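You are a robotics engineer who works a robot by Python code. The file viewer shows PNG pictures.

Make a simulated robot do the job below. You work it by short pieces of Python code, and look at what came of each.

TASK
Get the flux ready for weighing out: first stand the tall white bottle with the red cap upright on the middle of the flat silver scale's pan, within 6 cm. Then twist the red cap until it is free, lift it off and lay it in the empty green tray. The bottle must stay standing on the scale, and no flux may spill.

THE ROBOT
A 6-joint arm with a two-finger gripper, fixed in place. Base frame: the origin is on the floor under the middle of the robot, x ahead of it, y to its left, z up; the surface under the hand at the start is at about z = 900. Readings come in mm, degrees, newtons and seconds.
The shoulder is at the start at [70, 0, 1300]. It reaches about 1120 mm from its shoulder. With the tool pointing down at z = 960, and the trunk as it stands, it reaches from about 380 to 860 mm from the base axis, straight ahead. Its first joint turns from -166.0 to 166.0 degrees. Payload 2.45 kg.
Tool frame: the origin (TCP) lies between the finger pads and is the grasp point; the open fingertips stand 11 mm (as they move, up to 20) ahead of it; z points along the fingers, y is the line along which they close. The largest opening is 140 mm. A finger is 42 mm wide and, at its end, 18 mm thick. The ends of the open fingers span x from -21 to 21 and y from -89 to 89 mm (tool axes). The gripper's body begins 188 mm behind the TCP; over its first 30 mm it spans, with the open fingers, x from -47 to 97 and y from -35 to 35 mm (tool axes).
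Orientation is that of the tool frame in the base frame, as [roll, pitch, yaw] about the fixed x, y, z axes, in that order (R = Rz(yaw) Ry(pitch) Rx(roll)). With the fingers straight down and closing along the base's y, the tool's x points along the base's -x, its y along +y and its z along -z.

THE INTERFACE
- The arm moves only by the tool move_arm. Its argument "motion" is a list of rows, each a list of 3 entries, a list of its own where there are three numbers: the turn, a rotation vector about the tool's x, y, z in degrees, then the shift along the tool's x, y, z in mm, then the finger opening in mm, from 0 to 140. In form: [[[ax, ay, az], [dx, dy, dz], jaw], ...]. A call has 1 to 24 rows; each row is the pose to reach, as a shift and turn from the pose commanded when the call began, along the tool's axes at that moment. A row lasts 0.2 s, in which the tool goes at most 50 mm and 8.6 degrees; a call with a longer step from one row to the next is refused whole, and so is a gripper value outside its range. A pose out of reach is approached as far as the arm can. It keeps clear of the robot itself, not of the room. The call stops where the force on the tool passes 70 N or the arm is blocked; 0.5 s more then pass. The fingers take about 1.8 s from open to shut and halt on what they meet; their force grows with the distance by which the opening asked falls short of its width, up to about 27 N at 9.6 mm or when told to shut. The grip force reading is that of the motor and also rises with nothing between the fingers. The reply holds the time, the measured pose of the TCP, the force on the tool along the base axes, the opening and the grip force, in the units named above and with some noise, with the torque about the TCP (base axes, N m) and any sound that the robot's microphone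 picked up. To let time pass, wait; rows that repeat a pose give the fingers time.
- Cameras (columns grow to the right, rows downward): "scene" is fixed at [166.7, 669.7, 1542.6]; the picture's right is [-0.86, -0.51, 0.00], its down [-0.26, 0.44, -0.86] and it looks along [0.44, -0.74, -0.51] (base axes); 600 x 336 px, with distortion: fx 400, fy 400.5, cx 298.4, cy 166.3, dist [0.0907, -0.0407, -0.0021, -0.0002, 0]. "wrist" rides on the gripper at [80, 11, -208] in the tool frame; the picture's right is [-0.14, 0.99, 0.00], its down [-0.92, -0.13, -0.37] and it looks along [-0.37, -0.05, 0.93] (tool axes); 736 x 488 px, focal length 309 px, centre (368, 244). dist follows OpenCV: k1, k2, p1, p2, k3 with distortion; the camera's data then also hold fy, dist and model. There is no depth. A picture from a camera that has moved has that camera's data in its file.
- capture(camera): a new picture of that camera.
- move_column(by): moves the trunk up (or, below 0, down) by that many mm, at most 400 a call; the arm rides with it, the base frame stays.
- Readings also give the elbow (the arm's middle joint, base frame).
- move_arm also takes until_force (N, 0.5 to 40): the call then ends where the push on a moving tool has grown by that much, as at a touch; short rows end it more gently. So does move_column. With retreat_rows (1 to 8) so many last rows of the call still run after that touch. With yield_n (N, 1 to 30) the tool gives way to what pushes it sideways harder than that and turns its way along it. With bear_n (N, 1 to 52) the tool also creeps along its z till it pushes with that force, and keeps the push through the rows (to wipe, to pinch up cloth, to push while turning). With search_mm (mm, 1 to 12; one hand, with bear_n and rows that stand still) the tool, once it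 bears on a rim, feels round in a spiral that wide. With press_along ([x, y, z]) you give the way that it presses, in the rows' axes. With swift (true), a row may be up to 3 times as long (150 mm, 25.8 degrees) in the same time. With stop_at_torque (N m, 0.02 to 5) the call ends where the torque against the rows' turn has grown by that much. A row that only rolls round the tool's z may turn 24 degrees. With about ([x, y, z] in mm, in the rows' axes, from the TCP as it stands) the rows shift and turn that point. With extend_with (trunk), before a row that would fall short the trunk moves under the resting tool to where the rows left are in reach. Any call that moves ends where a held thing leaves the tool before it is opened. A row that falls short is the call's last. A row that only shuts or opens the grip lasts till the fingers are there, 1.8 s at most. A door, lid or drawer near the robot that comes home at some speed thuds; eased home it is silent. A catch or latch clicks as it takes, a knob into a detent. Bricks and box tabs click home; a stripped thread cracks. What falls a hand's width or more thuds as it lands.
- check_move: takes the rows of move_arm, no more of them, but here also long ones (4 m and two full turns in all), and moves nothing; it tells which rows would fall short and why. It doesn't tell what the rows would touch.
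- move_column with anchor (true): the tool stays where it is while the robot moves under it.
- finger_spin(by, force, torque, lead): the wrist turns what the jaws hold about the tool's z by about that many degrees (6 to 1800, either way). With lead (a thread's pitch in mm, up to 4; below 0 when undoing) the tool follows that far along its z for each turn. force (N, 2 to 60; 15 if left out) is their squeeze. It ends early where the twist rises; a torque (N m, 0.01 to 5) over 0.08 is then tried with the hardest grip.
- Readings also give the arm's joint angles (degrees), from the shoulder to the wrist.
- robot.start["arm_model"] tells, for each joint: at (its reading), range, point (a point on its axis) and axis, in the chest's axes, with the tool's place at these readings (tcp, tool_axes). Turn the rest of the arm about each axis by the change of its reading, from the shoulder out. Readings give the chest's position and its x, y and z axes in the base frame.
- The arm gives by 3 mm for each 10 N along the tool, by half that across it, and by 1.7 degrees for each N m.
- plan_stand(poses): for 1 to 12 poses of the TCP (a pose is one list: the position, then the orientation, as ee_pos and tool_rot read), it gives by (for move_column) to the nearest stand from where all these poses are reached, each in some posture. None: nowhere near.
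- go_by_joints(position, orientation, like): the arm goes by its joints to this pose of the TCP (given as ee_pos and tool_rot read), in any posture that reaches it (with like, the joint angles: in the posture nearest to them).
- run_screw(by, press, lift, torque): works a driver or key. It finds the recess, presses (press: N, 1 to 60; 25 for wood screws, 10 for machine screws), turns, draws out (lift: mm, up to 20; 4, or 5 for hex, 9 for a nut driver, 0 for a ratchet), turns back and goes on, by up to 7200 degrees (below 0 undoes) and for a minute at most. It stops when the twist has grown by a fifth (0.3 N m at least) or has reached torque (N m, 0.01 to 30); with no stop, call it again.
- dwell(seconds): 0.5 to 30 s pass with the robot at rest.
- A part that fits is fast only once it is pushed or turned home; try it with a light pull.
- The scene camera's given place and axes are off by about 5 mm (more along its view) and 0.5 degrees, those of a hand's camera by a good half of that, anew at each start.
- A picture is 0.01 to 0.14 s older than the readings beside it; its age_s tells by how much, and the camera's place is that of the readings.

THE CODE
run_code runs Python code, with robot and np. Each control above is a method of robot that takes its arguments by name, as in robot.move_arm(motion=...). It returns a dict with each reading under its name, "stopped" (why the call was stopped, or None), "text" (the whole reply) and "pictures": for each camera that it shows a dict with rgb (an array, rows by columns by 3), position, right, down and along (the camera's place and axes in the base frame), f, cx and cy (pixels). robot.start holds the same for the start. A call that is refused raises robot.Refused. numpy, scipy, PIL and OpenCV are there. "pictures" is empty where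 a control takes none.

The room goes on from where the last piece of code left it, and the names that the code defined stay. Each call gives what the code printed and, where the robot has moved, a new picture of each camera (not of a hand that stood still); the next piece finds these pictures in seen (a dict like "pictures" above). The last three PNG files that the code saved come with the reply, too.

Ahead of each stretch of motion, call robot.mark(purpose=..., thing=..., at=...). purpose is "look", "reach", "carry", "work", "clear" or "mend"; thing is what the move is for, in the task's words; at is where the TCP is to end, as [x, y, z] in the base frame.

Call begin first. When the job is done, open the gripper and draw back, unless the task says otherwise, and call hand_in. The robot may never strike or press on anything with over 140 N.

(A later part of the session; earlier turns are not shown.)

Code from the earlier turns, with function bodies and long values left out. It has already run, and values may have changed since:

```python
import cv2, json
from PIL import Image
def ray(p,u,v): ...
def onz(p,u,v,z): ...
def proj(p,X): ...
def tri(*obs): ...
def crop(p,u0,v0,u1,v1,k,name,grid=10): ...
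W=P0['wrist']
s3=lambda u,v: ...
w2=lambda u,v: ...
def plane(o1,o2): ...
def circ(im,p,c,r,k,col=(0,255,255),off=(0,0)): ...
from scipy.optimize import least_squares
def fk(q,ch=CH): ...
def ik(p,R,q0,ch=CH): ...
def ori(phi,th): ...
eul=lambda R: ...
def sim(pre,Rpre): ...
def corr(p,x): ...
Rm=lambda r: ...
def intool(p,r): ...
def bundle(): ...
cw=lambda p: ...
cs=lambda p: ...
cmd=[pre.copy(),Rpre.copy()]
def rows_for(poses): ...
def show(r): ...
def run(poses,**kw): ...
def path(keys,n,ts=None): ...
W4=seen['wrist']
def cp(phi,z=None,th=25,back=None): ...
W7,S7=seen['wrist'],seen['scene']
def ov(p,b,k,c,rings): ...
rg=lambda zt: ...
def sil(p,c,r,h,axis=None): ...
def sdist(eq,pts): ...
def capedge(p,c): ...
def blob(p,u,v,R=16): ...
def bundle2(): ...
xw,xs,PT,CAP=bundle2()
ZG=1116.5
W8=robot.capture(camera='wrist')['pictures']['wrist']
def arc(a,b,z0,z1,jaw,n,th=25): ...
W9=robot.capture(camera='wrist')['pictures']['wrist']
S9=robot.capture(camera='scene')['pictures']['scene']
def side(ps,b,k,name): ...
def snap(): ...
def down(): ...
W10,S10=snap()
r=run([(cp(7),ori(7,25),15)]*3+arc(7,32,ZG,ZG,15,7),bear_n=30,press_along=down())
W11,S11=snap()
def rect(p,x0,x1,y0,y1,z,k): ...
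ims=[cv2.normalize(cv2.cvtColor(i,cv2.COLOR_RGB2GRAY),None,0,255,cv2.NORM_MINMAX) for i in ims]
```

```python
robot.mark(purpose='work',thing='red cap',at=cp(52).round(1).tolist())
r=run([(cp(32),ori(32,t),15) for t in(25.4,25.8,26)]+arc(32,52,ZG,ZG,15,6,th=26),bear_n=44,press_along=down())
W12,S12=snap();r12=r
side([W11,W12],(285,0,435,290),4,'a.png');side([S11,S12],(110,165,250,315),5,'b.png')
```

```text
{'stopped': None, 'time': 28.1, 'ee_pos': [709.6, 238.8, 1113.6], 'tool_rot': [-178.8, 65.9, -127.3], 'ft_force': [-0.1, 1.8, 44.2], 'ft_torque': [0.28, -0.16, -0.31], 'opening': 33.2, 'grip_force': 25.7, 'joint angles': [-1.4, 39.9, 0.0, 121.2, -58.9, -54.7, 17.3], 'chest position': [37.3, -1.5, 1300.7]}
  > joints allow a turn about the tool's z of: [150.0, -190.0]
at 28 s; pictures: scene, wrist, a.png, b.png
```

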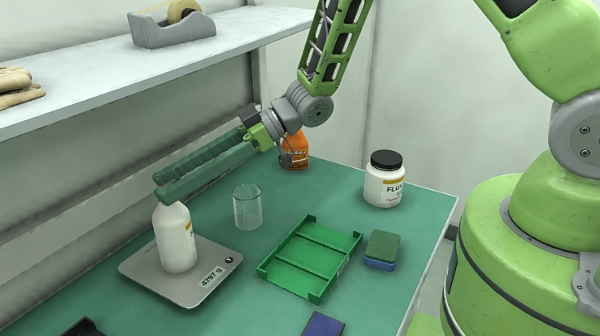

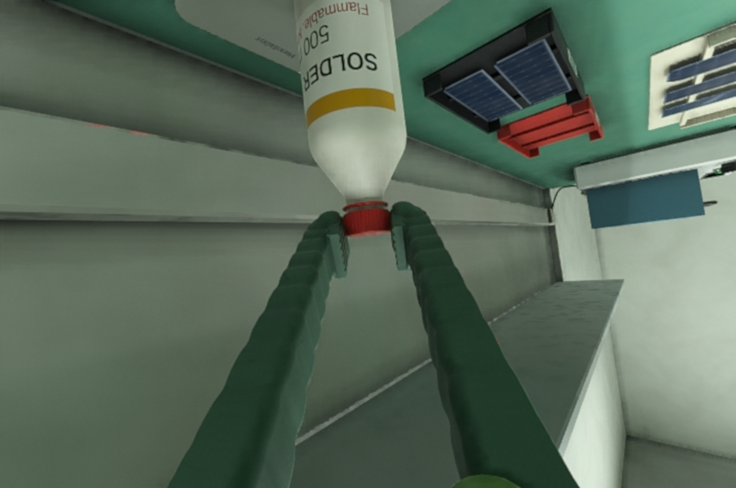

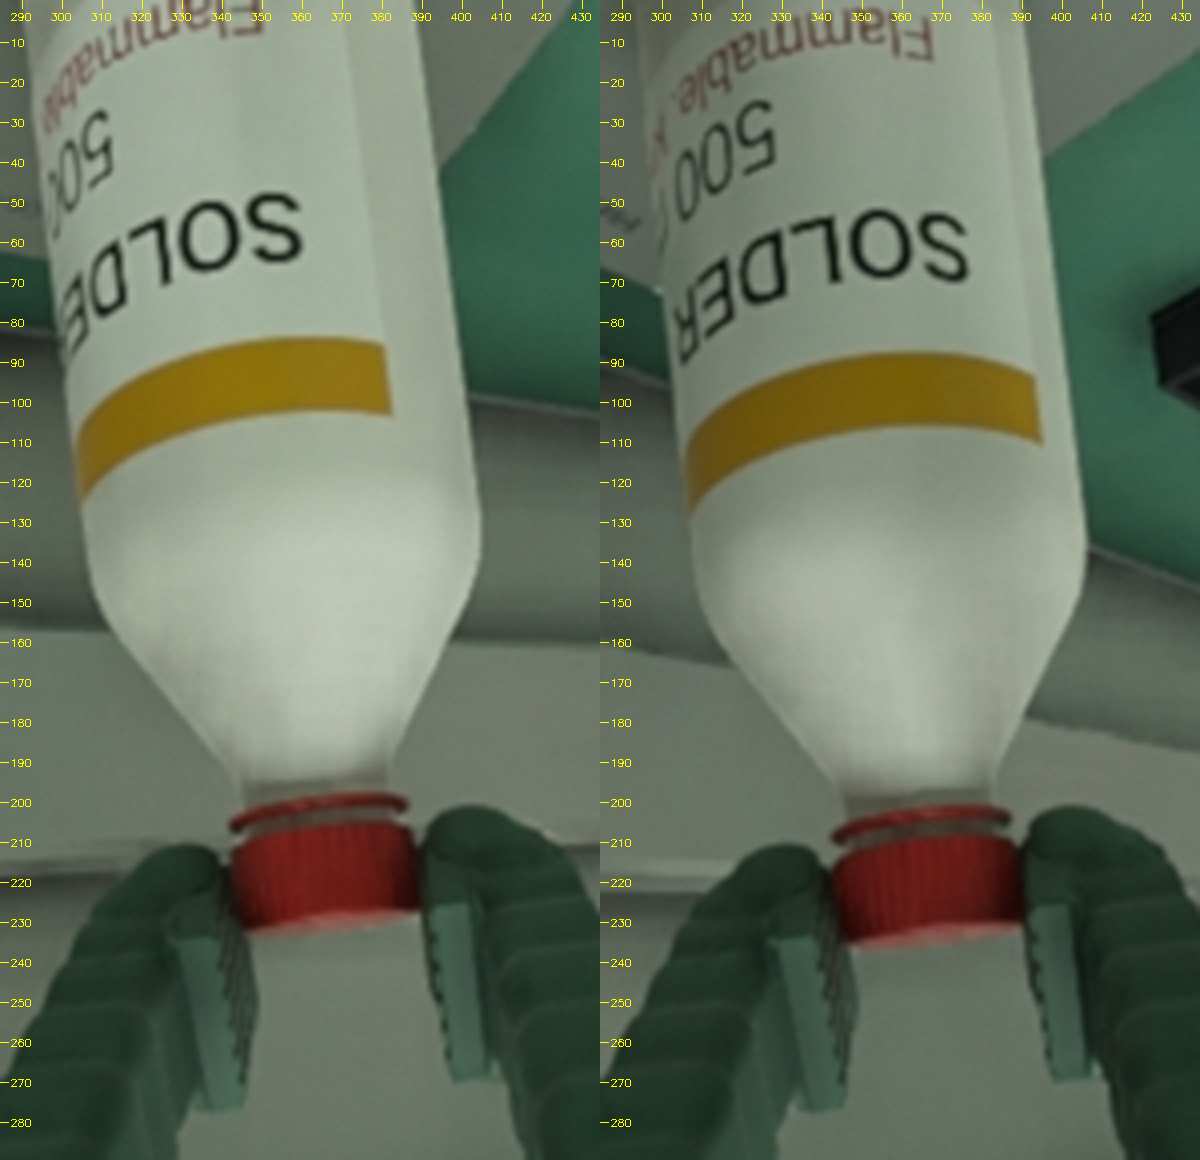

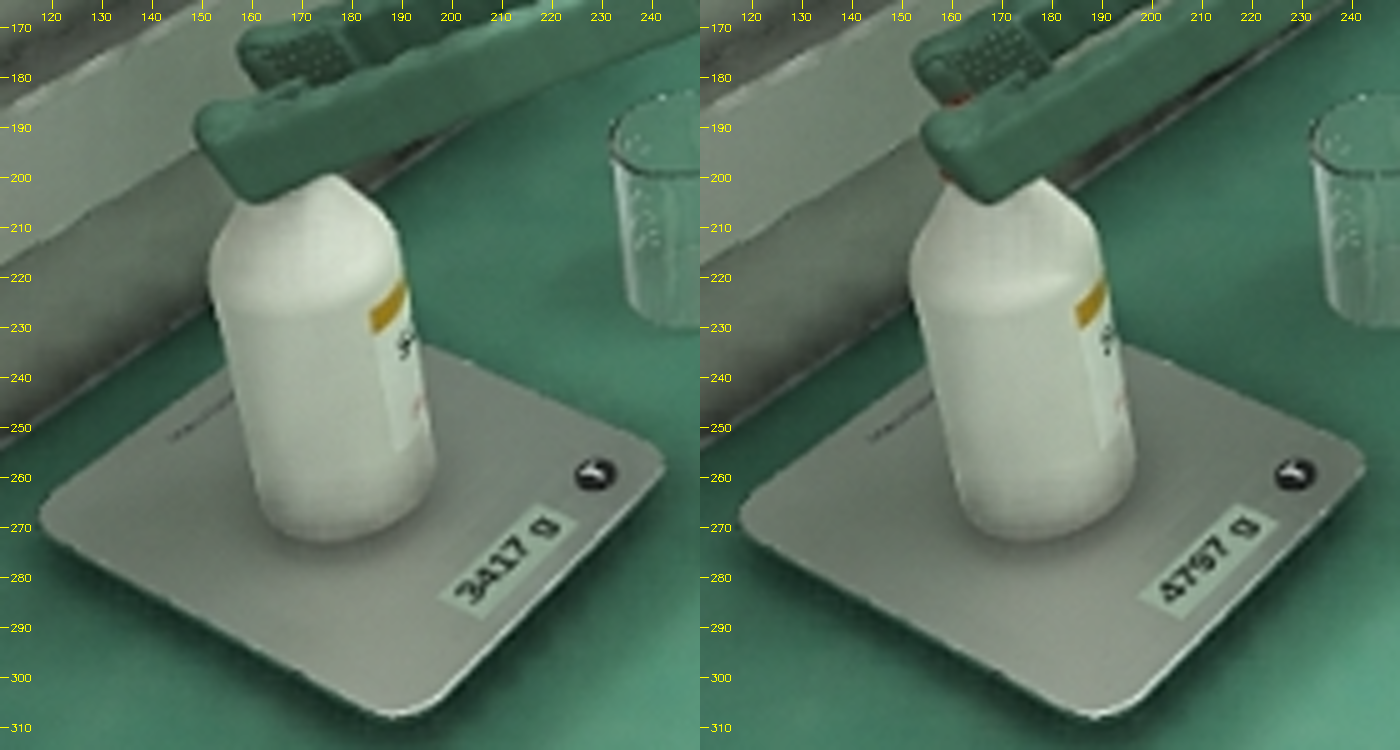

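```python
def avgw(n=8):
    ps=[robot.capture(camera='wrist')['pictures']['wrist'] for _ in range(n)];q=dict(ps[0])
    q['rgb']=np.mean([p['rgb'] for p in ps],0).round().astype(np.uint8);q['f32']=np.mean([p['rgb'] for p in ps],0).astype(np.float32)
    for k in('position','right','down','along'):q[k]=np.mean([p[k] for p in ps],0)
    return q
def snap():return avgw(),robot.capture(camera='scene')['pictures']['scene']
W12=avgw()
robot.mark(purpose='work',thing='red cap',at=cp(68).round(1).tolist())
r=run(arc(52,68,ZG,ZG,15,6,th=26),bear_n=38,press_along=down())
W13,S13=snap();r13=r
side([W12,W13],(285,0,435,290),4,'a.png');side([S12,S13],(110,165,250,315),5,'b.png')
def capview(ps,name):
    ims=[cv2.resize(p['rgb'][192:245,335:400,0],None,fx=9,fy=9,interpolation=cv2.INTER_CUBIC).astype(float) for p in ps]
    ims=[np.clip((i/np.median(i[220:300,150:400])-1)*400+128,0,255).astype(np.uint8) for i in ims];Image.fromarray(np.hstack(ims)).save(name)
capview([W11,W12,W13],'c.png')
```

```text
{'stopped': None, 'time': 29.7, 'ee_pos': [710.0, 238.6, 1113.7], 'tool_rot': [-178.7, 65.6, -111.0], 'ft_force': [1.2, 3.0, 39.9], 'ft_torque': [0.2, -0.03, -0.09], 'opening': 33.2, 'grip_force': 25.7, 'joint angles': [3.3, 44.6, 0.0, 108.2, -84.9, -59.6, 29.5], 'chest position': [37.7, -1.5, 1300.7]}
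  > joints allow a turn about the tool's z of: [140.0, -200.0]
at 30 s; pictures: scene, wrist, a.png, b.png, c.png
```

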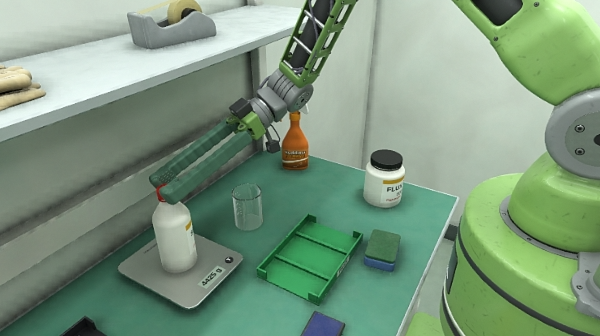

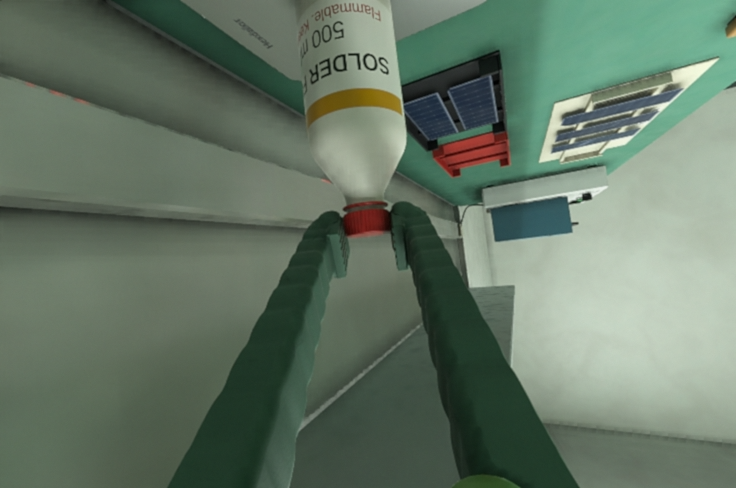

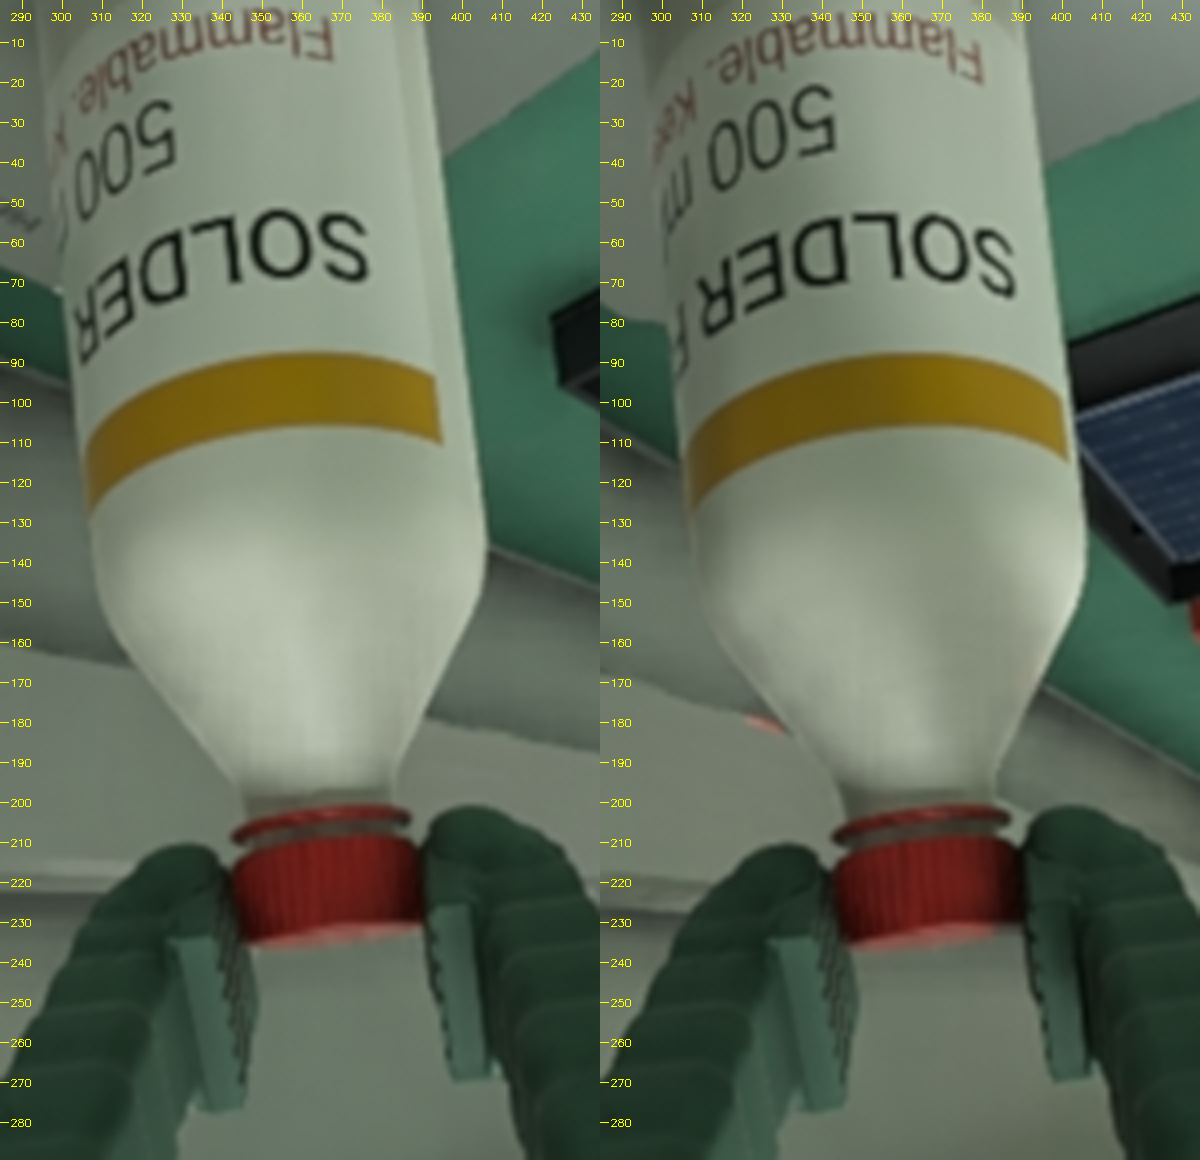

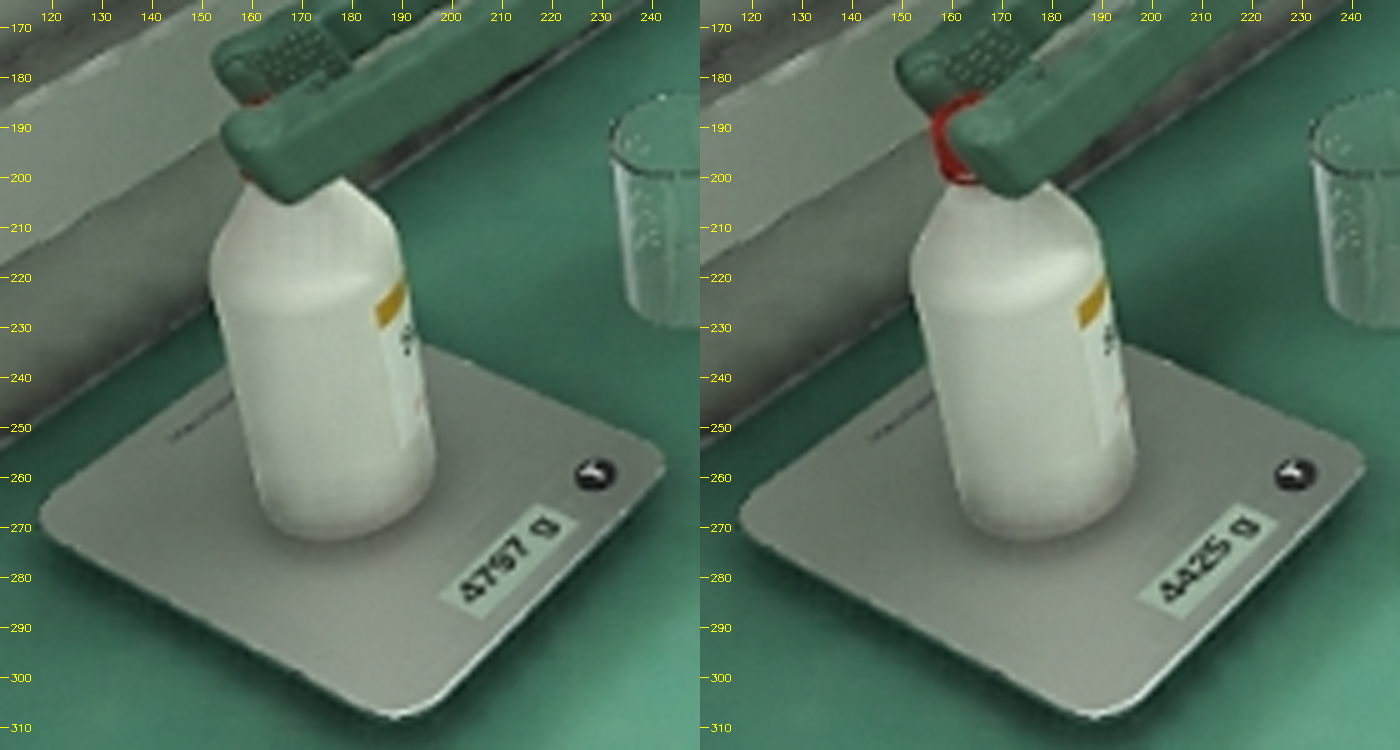

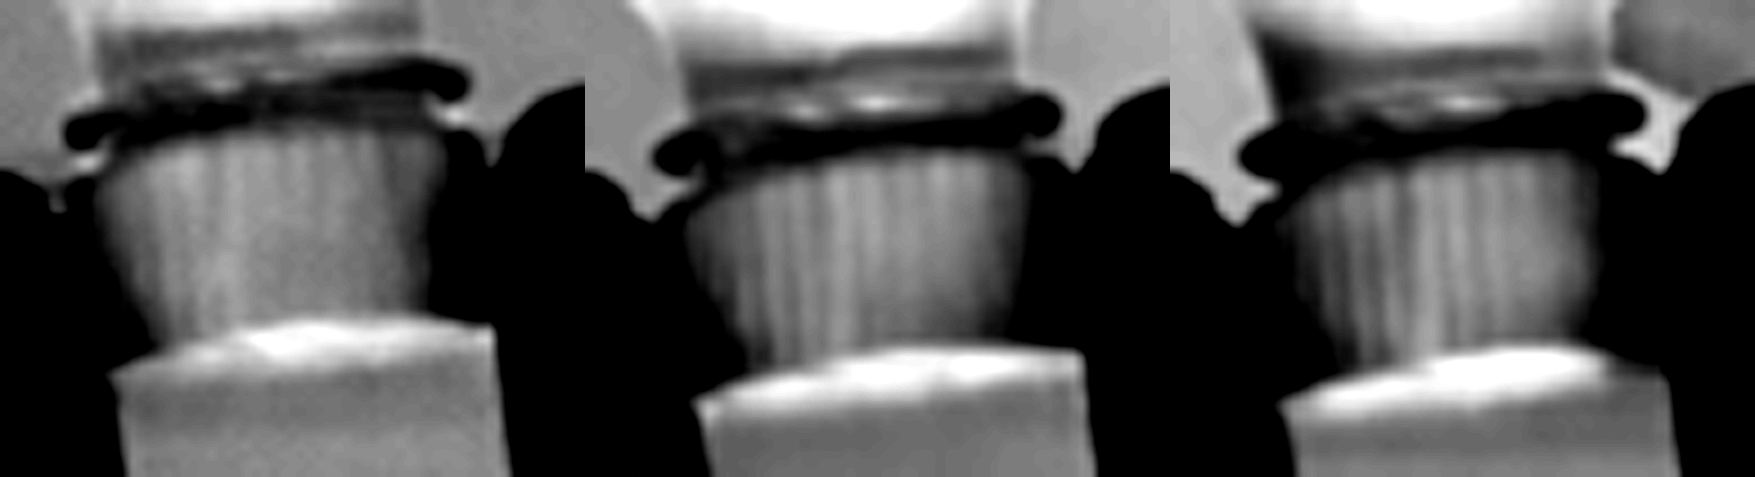

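```python
robot.mark(purpose='work',thing='red cap',at=cp(68,1113.7).round(1).tolist())
r=run([(cp(68),ori(68,t),15) for t in(25.6,25.3,25,25,25)],bear_n=1,press_along=down())
```

```text
{'stopped': None, 'time': 30.9, 'ee_pos': [708.6, 239.0, 1113.9], 'tool_rot': [-179.5, 64.9, -111.3], 'ft_force': [2.7, -1.1, 0.1], 'ft_torque': [-0.07, -0.26, -0.02], 'opening': 32.7, 'grip_force': 25.7, 'joint angles': [3.3, 44.1, 0.0, 108.3, -86.1, -59.4, 30.5], 'chest position': [41.0, -0.4, 1299.5]}
  > mean force: [1.32, 0.26, 1.25]
  > joints allow a turn about the tool's z of: [140.0, -200.0]
at 31 s; pictures: scene, wrist
```

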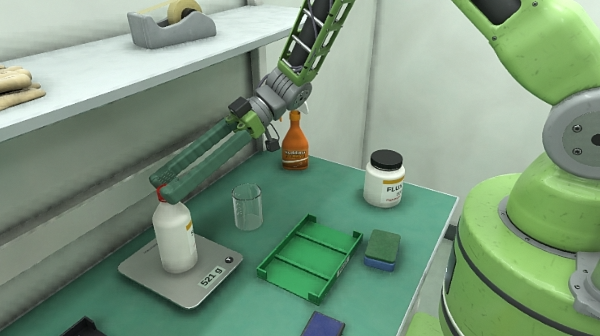

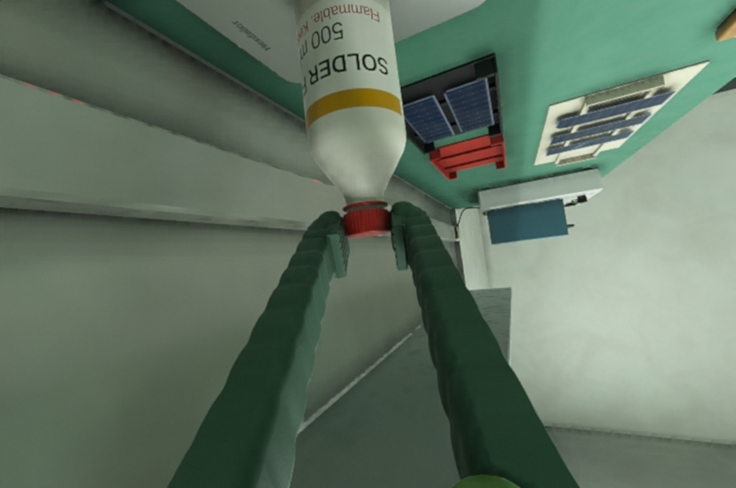

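```python
cmd[0]=cp(68,1113.9);ZG=1115.5
robot.mark(purpose='reach',thing='red cap',at=cp(-68).round(1).tolist())
r=run([(cmd[0],cmd[1],52)]+arc(68,-68,1113.9,ZG,52,20))
W14,S14=snap();r14=r
def capfit(p,c):
    q=cw(p);e=capedge(q,c)
    o=least_squares(lambda x:np.r_[sdist(sil(q,x,16.92,15.5),e),(x-c)/4],c,loss='cauchy',f_scale=.5);return o.x
print(capfit(W14,CAP[:3]),capfit(W7,CAP[:3]))
side([W7,W14],(285,0,435,290),4,'a.png');side([S13,S14],(110,165,250,315),5,'b.png')
```

```text
{'stopped': None, 'time': 36.0, 'ee_pos': [709.1, 245.2, 1113.5], 'tool_rot': [179.6, 65.0, 111.4], 'ft_force': [0.4, -0.7, -0.2], 'ft_torque': [0.02, 0.0, 0.03], 'opening': 52.0, 'grip_force': 0.0, 'joint angles': [-44.1, 66.5, 0.0, 57.1, 122.9, -93.0, -50.3], 'chest position': [41.3, -0.5, 1299.6]}
  > joints allow a turn about the tool's z of: [220.0, -120.0]
[ 711.31  242.48 1109.13] [ 710.49  242.35 1111.22]
at 36 s; pictures: scene, wrist, a.png, b.png
```

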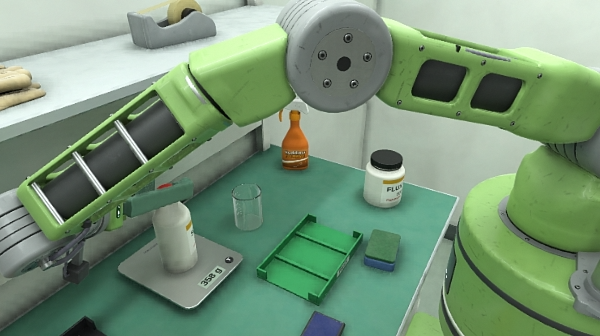

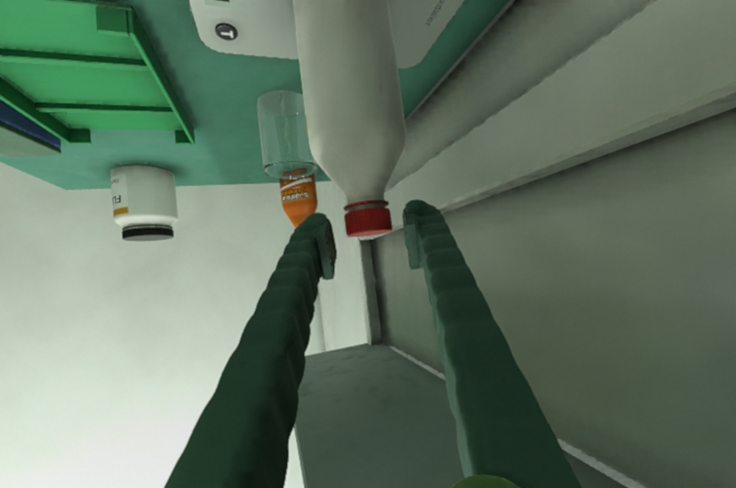

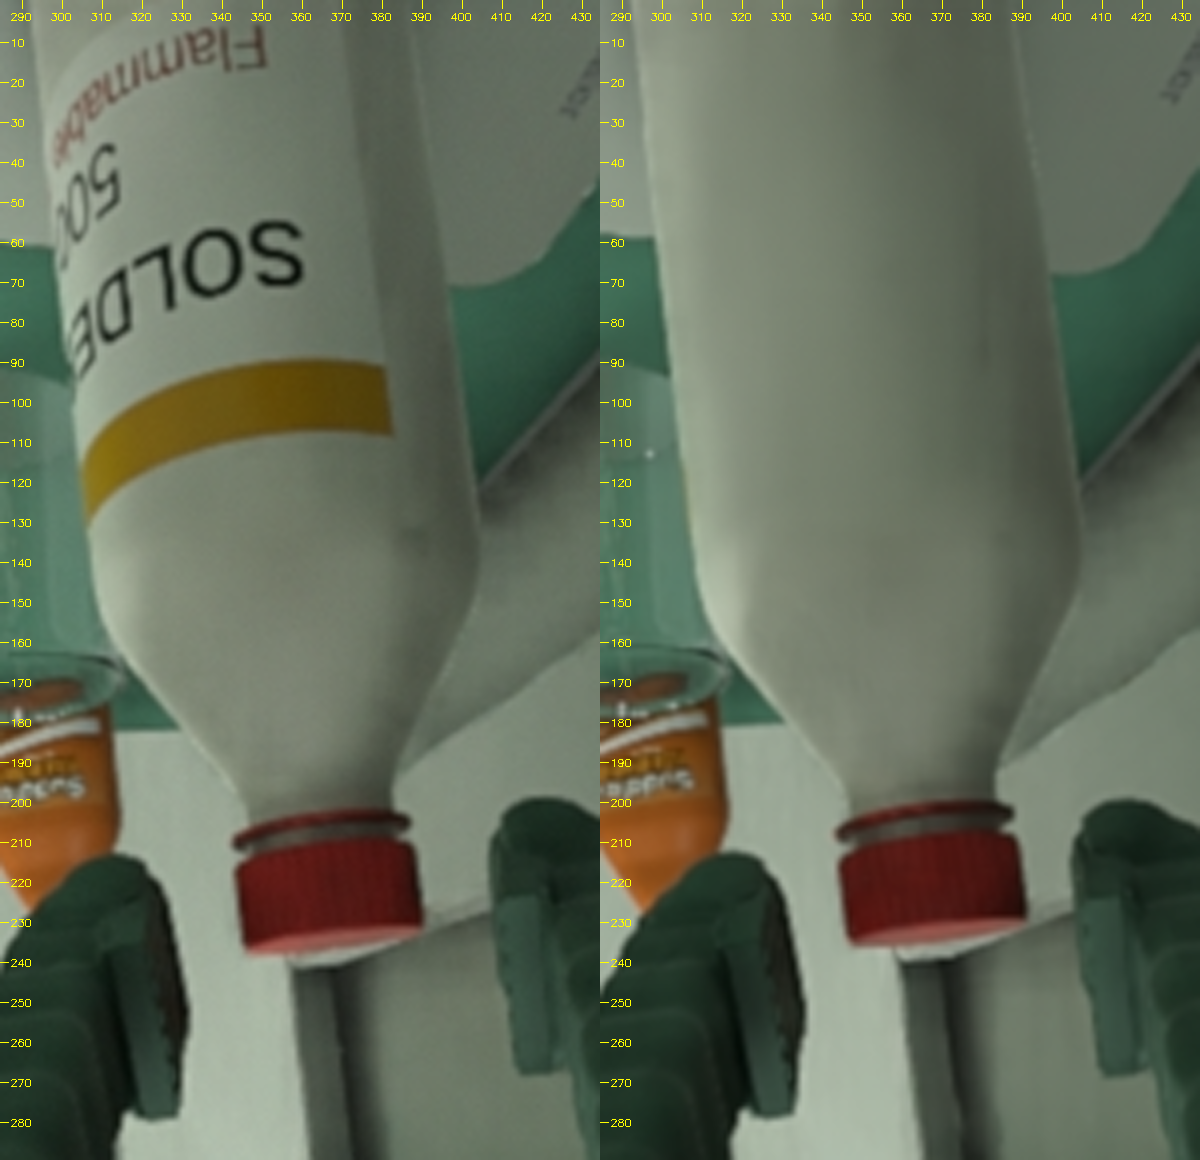

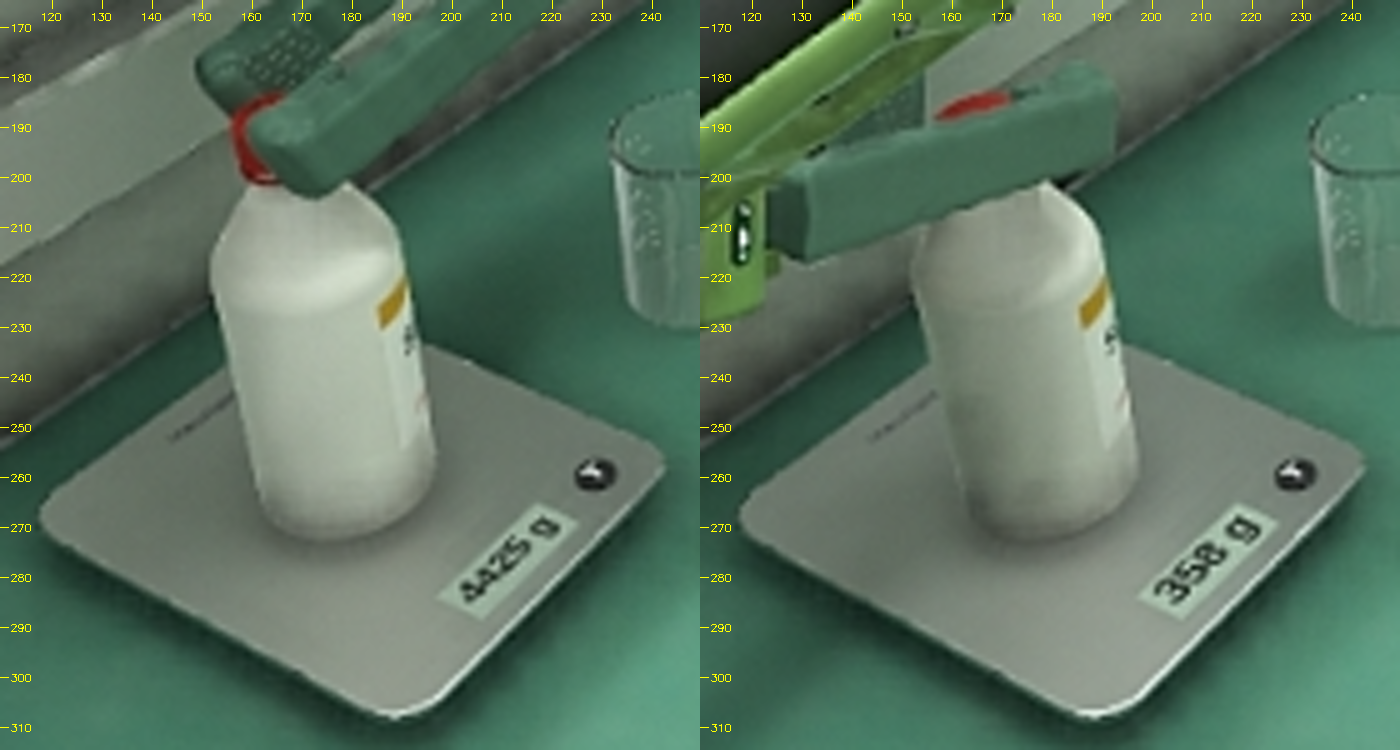

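```python
cmd[0]=cp(-68,1114.8);ZG=1114.8
robot.mark(purpose='work',thing='red cap',at=cp(68).round(1).tolist())
r=run([(cmd[0],cmd[1],22)])
W15,S15=snap()
r=run([(cmd[0],cmd[1],22)]*2+arc(-68,68,ZG,ZG,22,22),bear_n=12,press_along=down())
W16,S16=snap();r16=r
side([W15,W16],(285,0,435,290),4,'a.png');side([S15,S16],(110,165,250,315),5,'b.png');side([W13,W16],(330,185,405,245),10,'c.png')
```

```text
{'stopped': None, 'time': 37.0, 'ee_pos': [709.0, 245.3, 1113.9], 'tool_rot': [179.5, 64.9, 111.2], 'ft_force': [-0.1, 0.5, -1.3], 'ft_torque': [-0.03, -0.03, -0.01], 'opening': 32.7, 'grip_force': 26.3, 'joint angles': [-44.2, 66.4, 0.0, 57.2, 122.9, -93.0, -50.2], 'chest position': [41.1, -0.5, 1299.6]}
  > mean force: [0.46, 0.39, 0.12]
  > joints allow a turn about the tool's z of: [220.0, -120.0]
{'stopped': None, 'time': 42.3, 'ee_pos': [709.2, 237.9, 1116.3], 'tool_rot': [-179.8, 65.5, -111.8], 'ft_force': [0.6, -0.5, 11.4], 'ft_torque': [0.23, 0.05, -0.01], 'opening': 32.7, 'grip_force': 26.5, 'joint angles': [3.4, 44.2, 0.0, 108.4, -85.7, -59.9, 30.3], 'chest position': [40.7, -0.9, 1299.6]}
  > joints allow a turn about the tool's z of: [140.0, -200.0]
at 42 s; pictures: scene, wrist, a.png, b.png, c.png
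```

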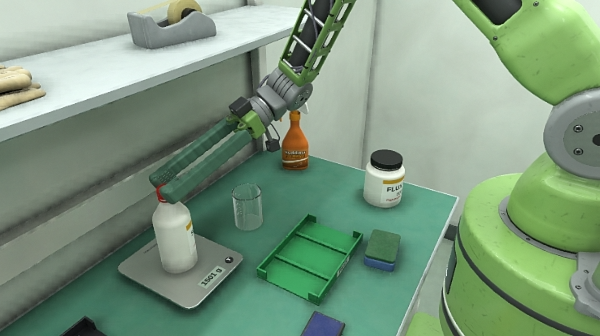

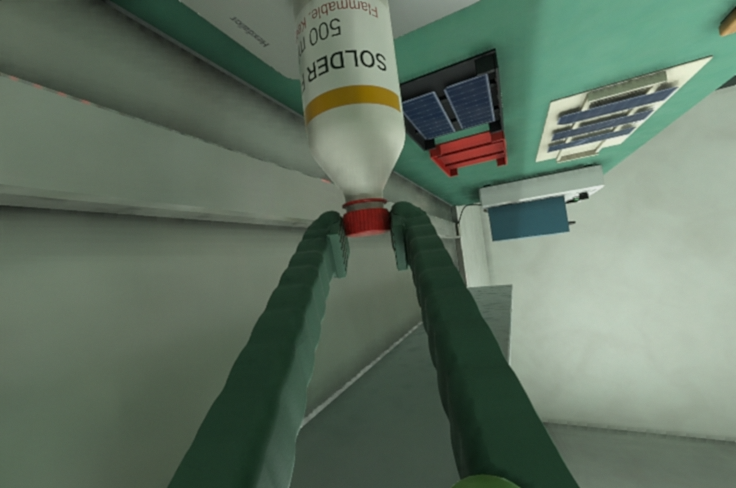

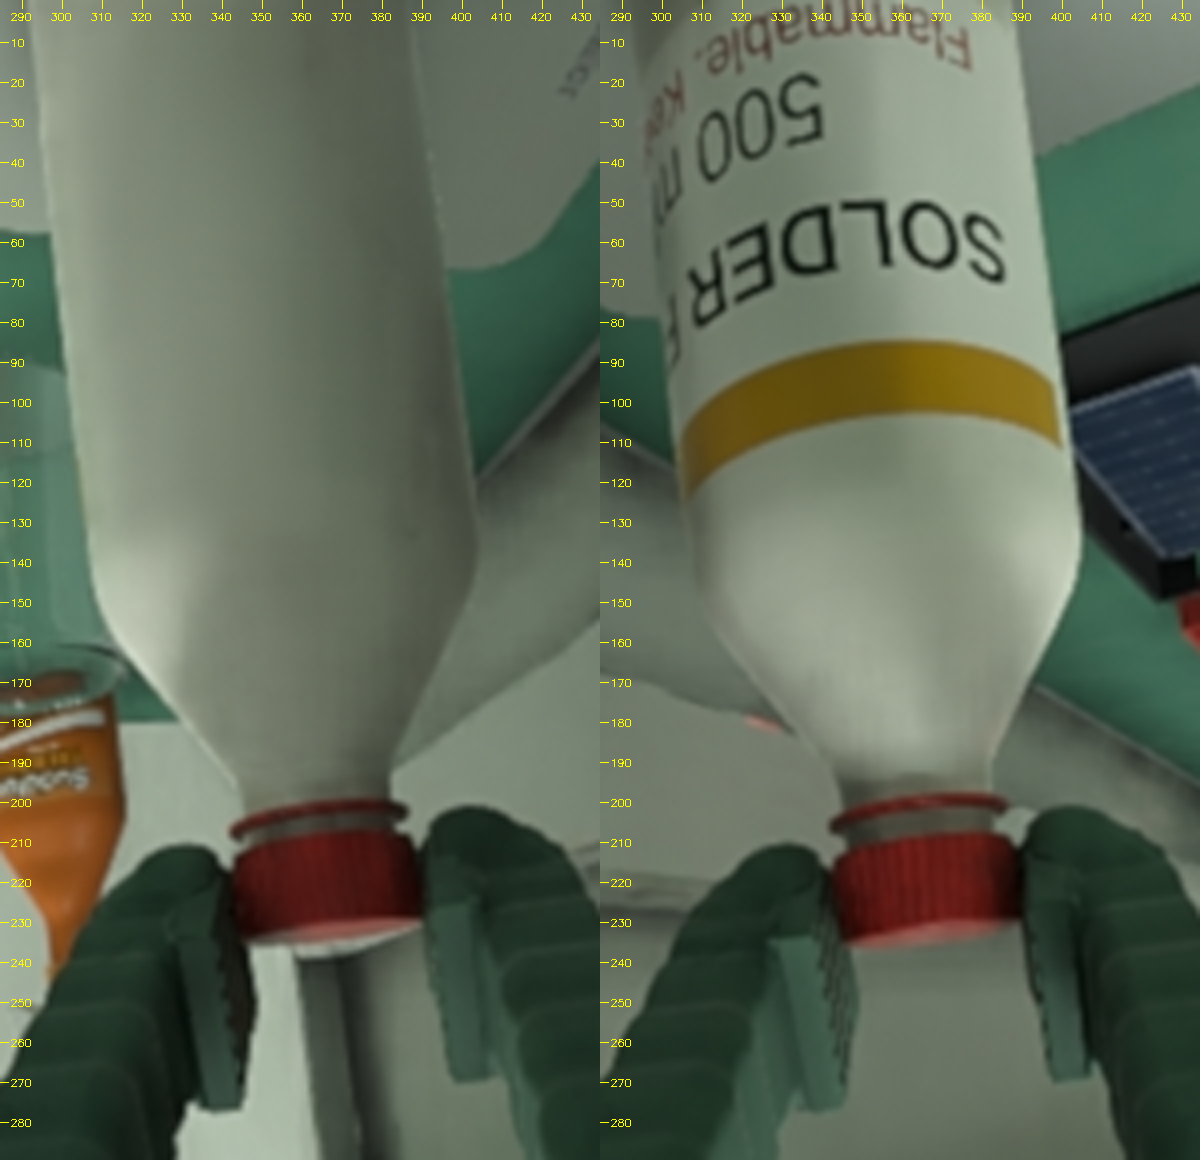

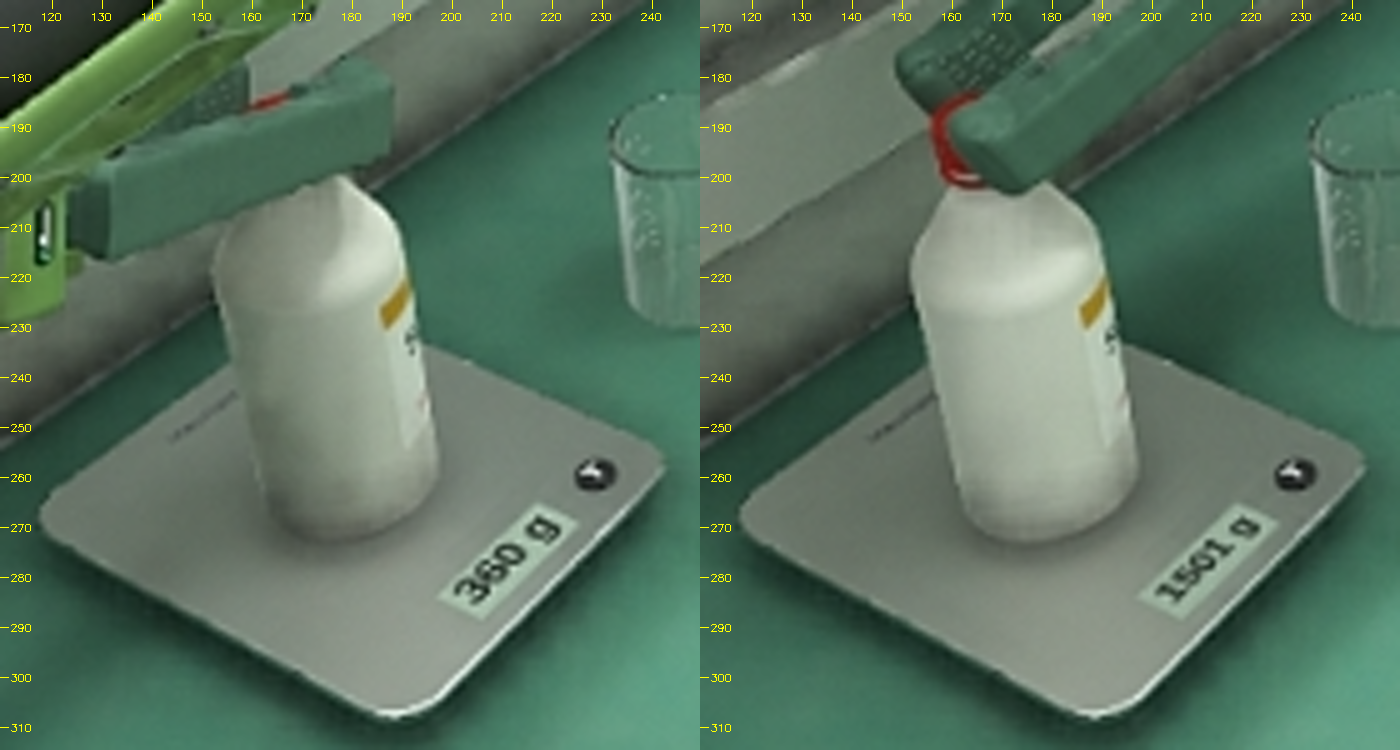

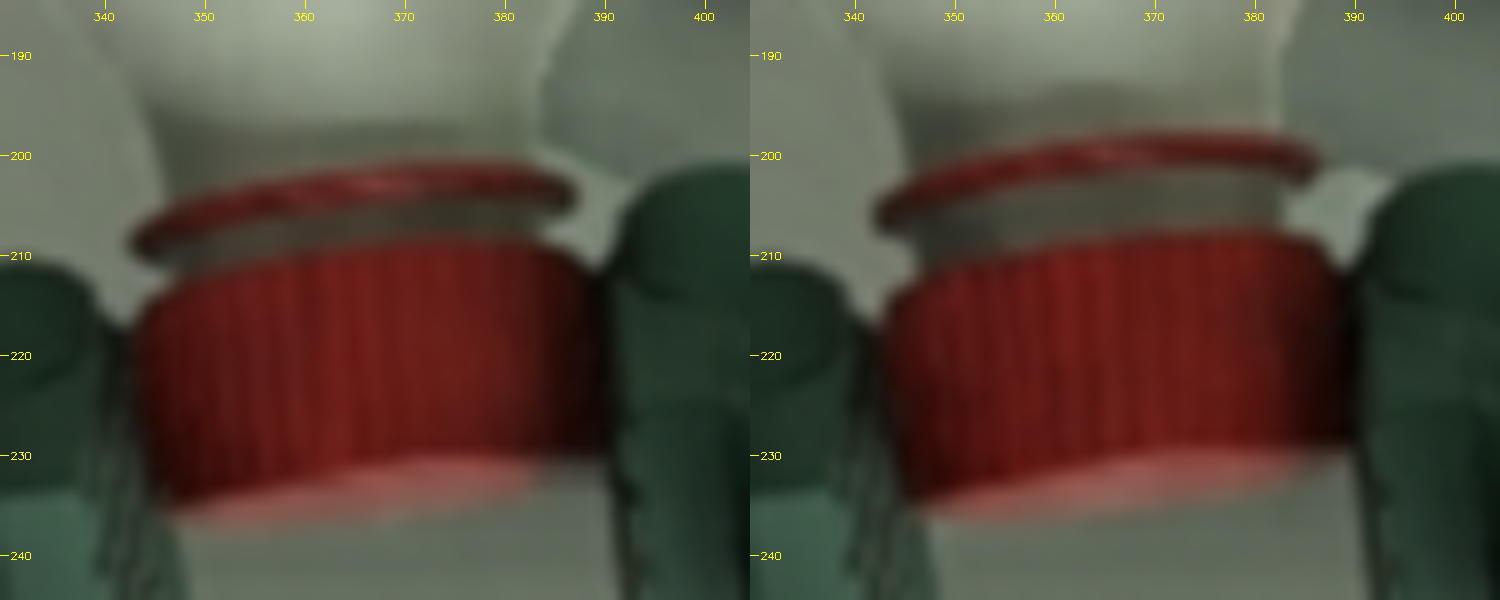

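```python
cmd[0]=cp(68,1116.3-2.3);ZG=1116.6
robot.mark(purpose='reach',thing='red cap',at=cp(-68).round(1).tolist())
r=run([(cp(68,1116.2),cmd[1],22),(cp(68,1116.2),cmd[1],50)]+arc(68,-68,1116.2,ZG,50,20))
W17,S17=snap();r17=r
side([W14,W17],(285,130,435,290),5,'a.png')
```

```text
{'stopped': None, 'time': 47.5, 'ee_pos': [706.8, 246.3, 1111.2], 'tool_rot': [-179.7, 64.7, 111.9], 'ft_force': [0.7, 0.5, 1.1], 'ft_torque': [-0.03, -0.02, -0.01], 'opening': 49.6, 'grip_force': 0.0, 'joint angles': [-44.2, 66.6, 0.0, 57.2, 123.2, -92.8, -50.4], 'chest position': [41.4, -0.2, 1299.6]}
  > joints allow a turn about the tool's z of: [220.0, -120.0]
at 47 s; pictures: scene, wrist, a.png
```

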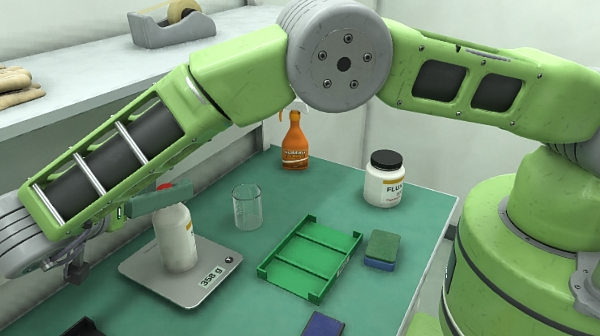

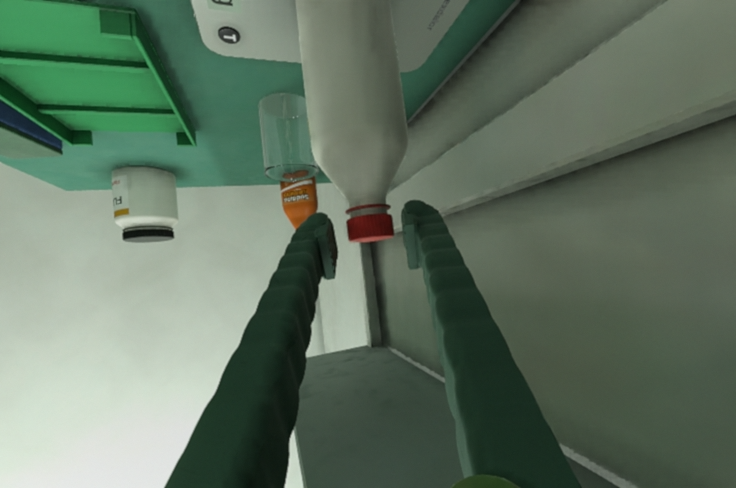

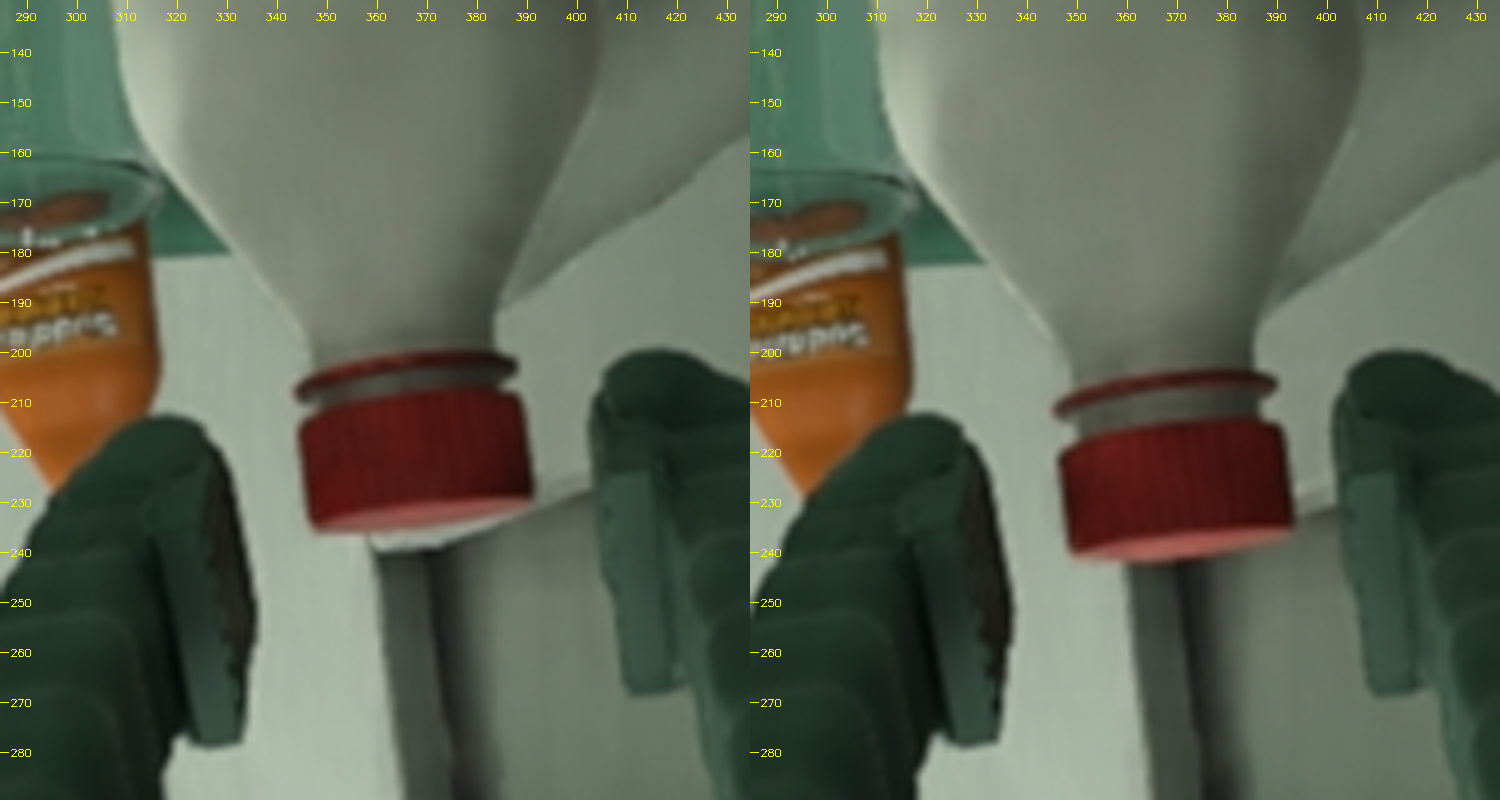

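```python
cmd[0]=cp(-68,1112.3)-1.9*ori(-68,25)[:,1]
robot.mark(purpose='work',thing='red cap',at=cp(68).round(1).tolist())
r=run([(cp(-68),cmd[1],45),(cp(-68),cmd[1],22)])
W18,S18=snap()
r=run([(cmd[0],cmd[1],22)]*1+arc(-68,68,ZG,ZG,22,21),bear_n=5,press_along=down())
W19,S19=snap();r19=r
side([W18,W19],(285,0,435,290),4,'a.png');side([S18,S19],(110,165,250,315),5,'b.png');side([W16,W19],(330,185,405,245),10,'c.png')
```

```text
{'stopped': None, 'time': 48.5, 'ee_pos': [709.2, 246.7, 1116.1], 'tool_rot': [-179.9, 64.8, 111.9], 'ft_force': [-0.9, -0.3, 0.2], 'ft_torque': [-0.02, 0.0, -0.04], 'opening': 33.9, 'grip_force': 26.2, 'joint angles': [-44.1, 66.4, 0.0, 56.8, 123.0, -93.0, -50.9], 'chest position': [41.1, -0.5, 1299.6]}
  > joints allow a turn about the tool's z of: [220.0, -120.0]
{'stopped': None, 'time': 53.3, 'ee_pos': [708.8, 237.9, 1116.8], 'tool_rot': [-179.8, 65.4, -112.1], 'ft_force': [1.0, -1.0, 4.5], 'ft_torque': [0.01, -0.04, 0.03], 'opening': 33.9, 'grip_force': 27.2, 'joint angles': [3.3, 43.8, 0.0, 108.6, -85.5, -59.5, 30.5], 'chest position': [41.1, -0.7, 1299.6]}
  > joints allow a turn about the tool's z of: [140.0, -200.0]
at 53 s; pictures: scene, wrist, a.png, b.png, c.png
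```

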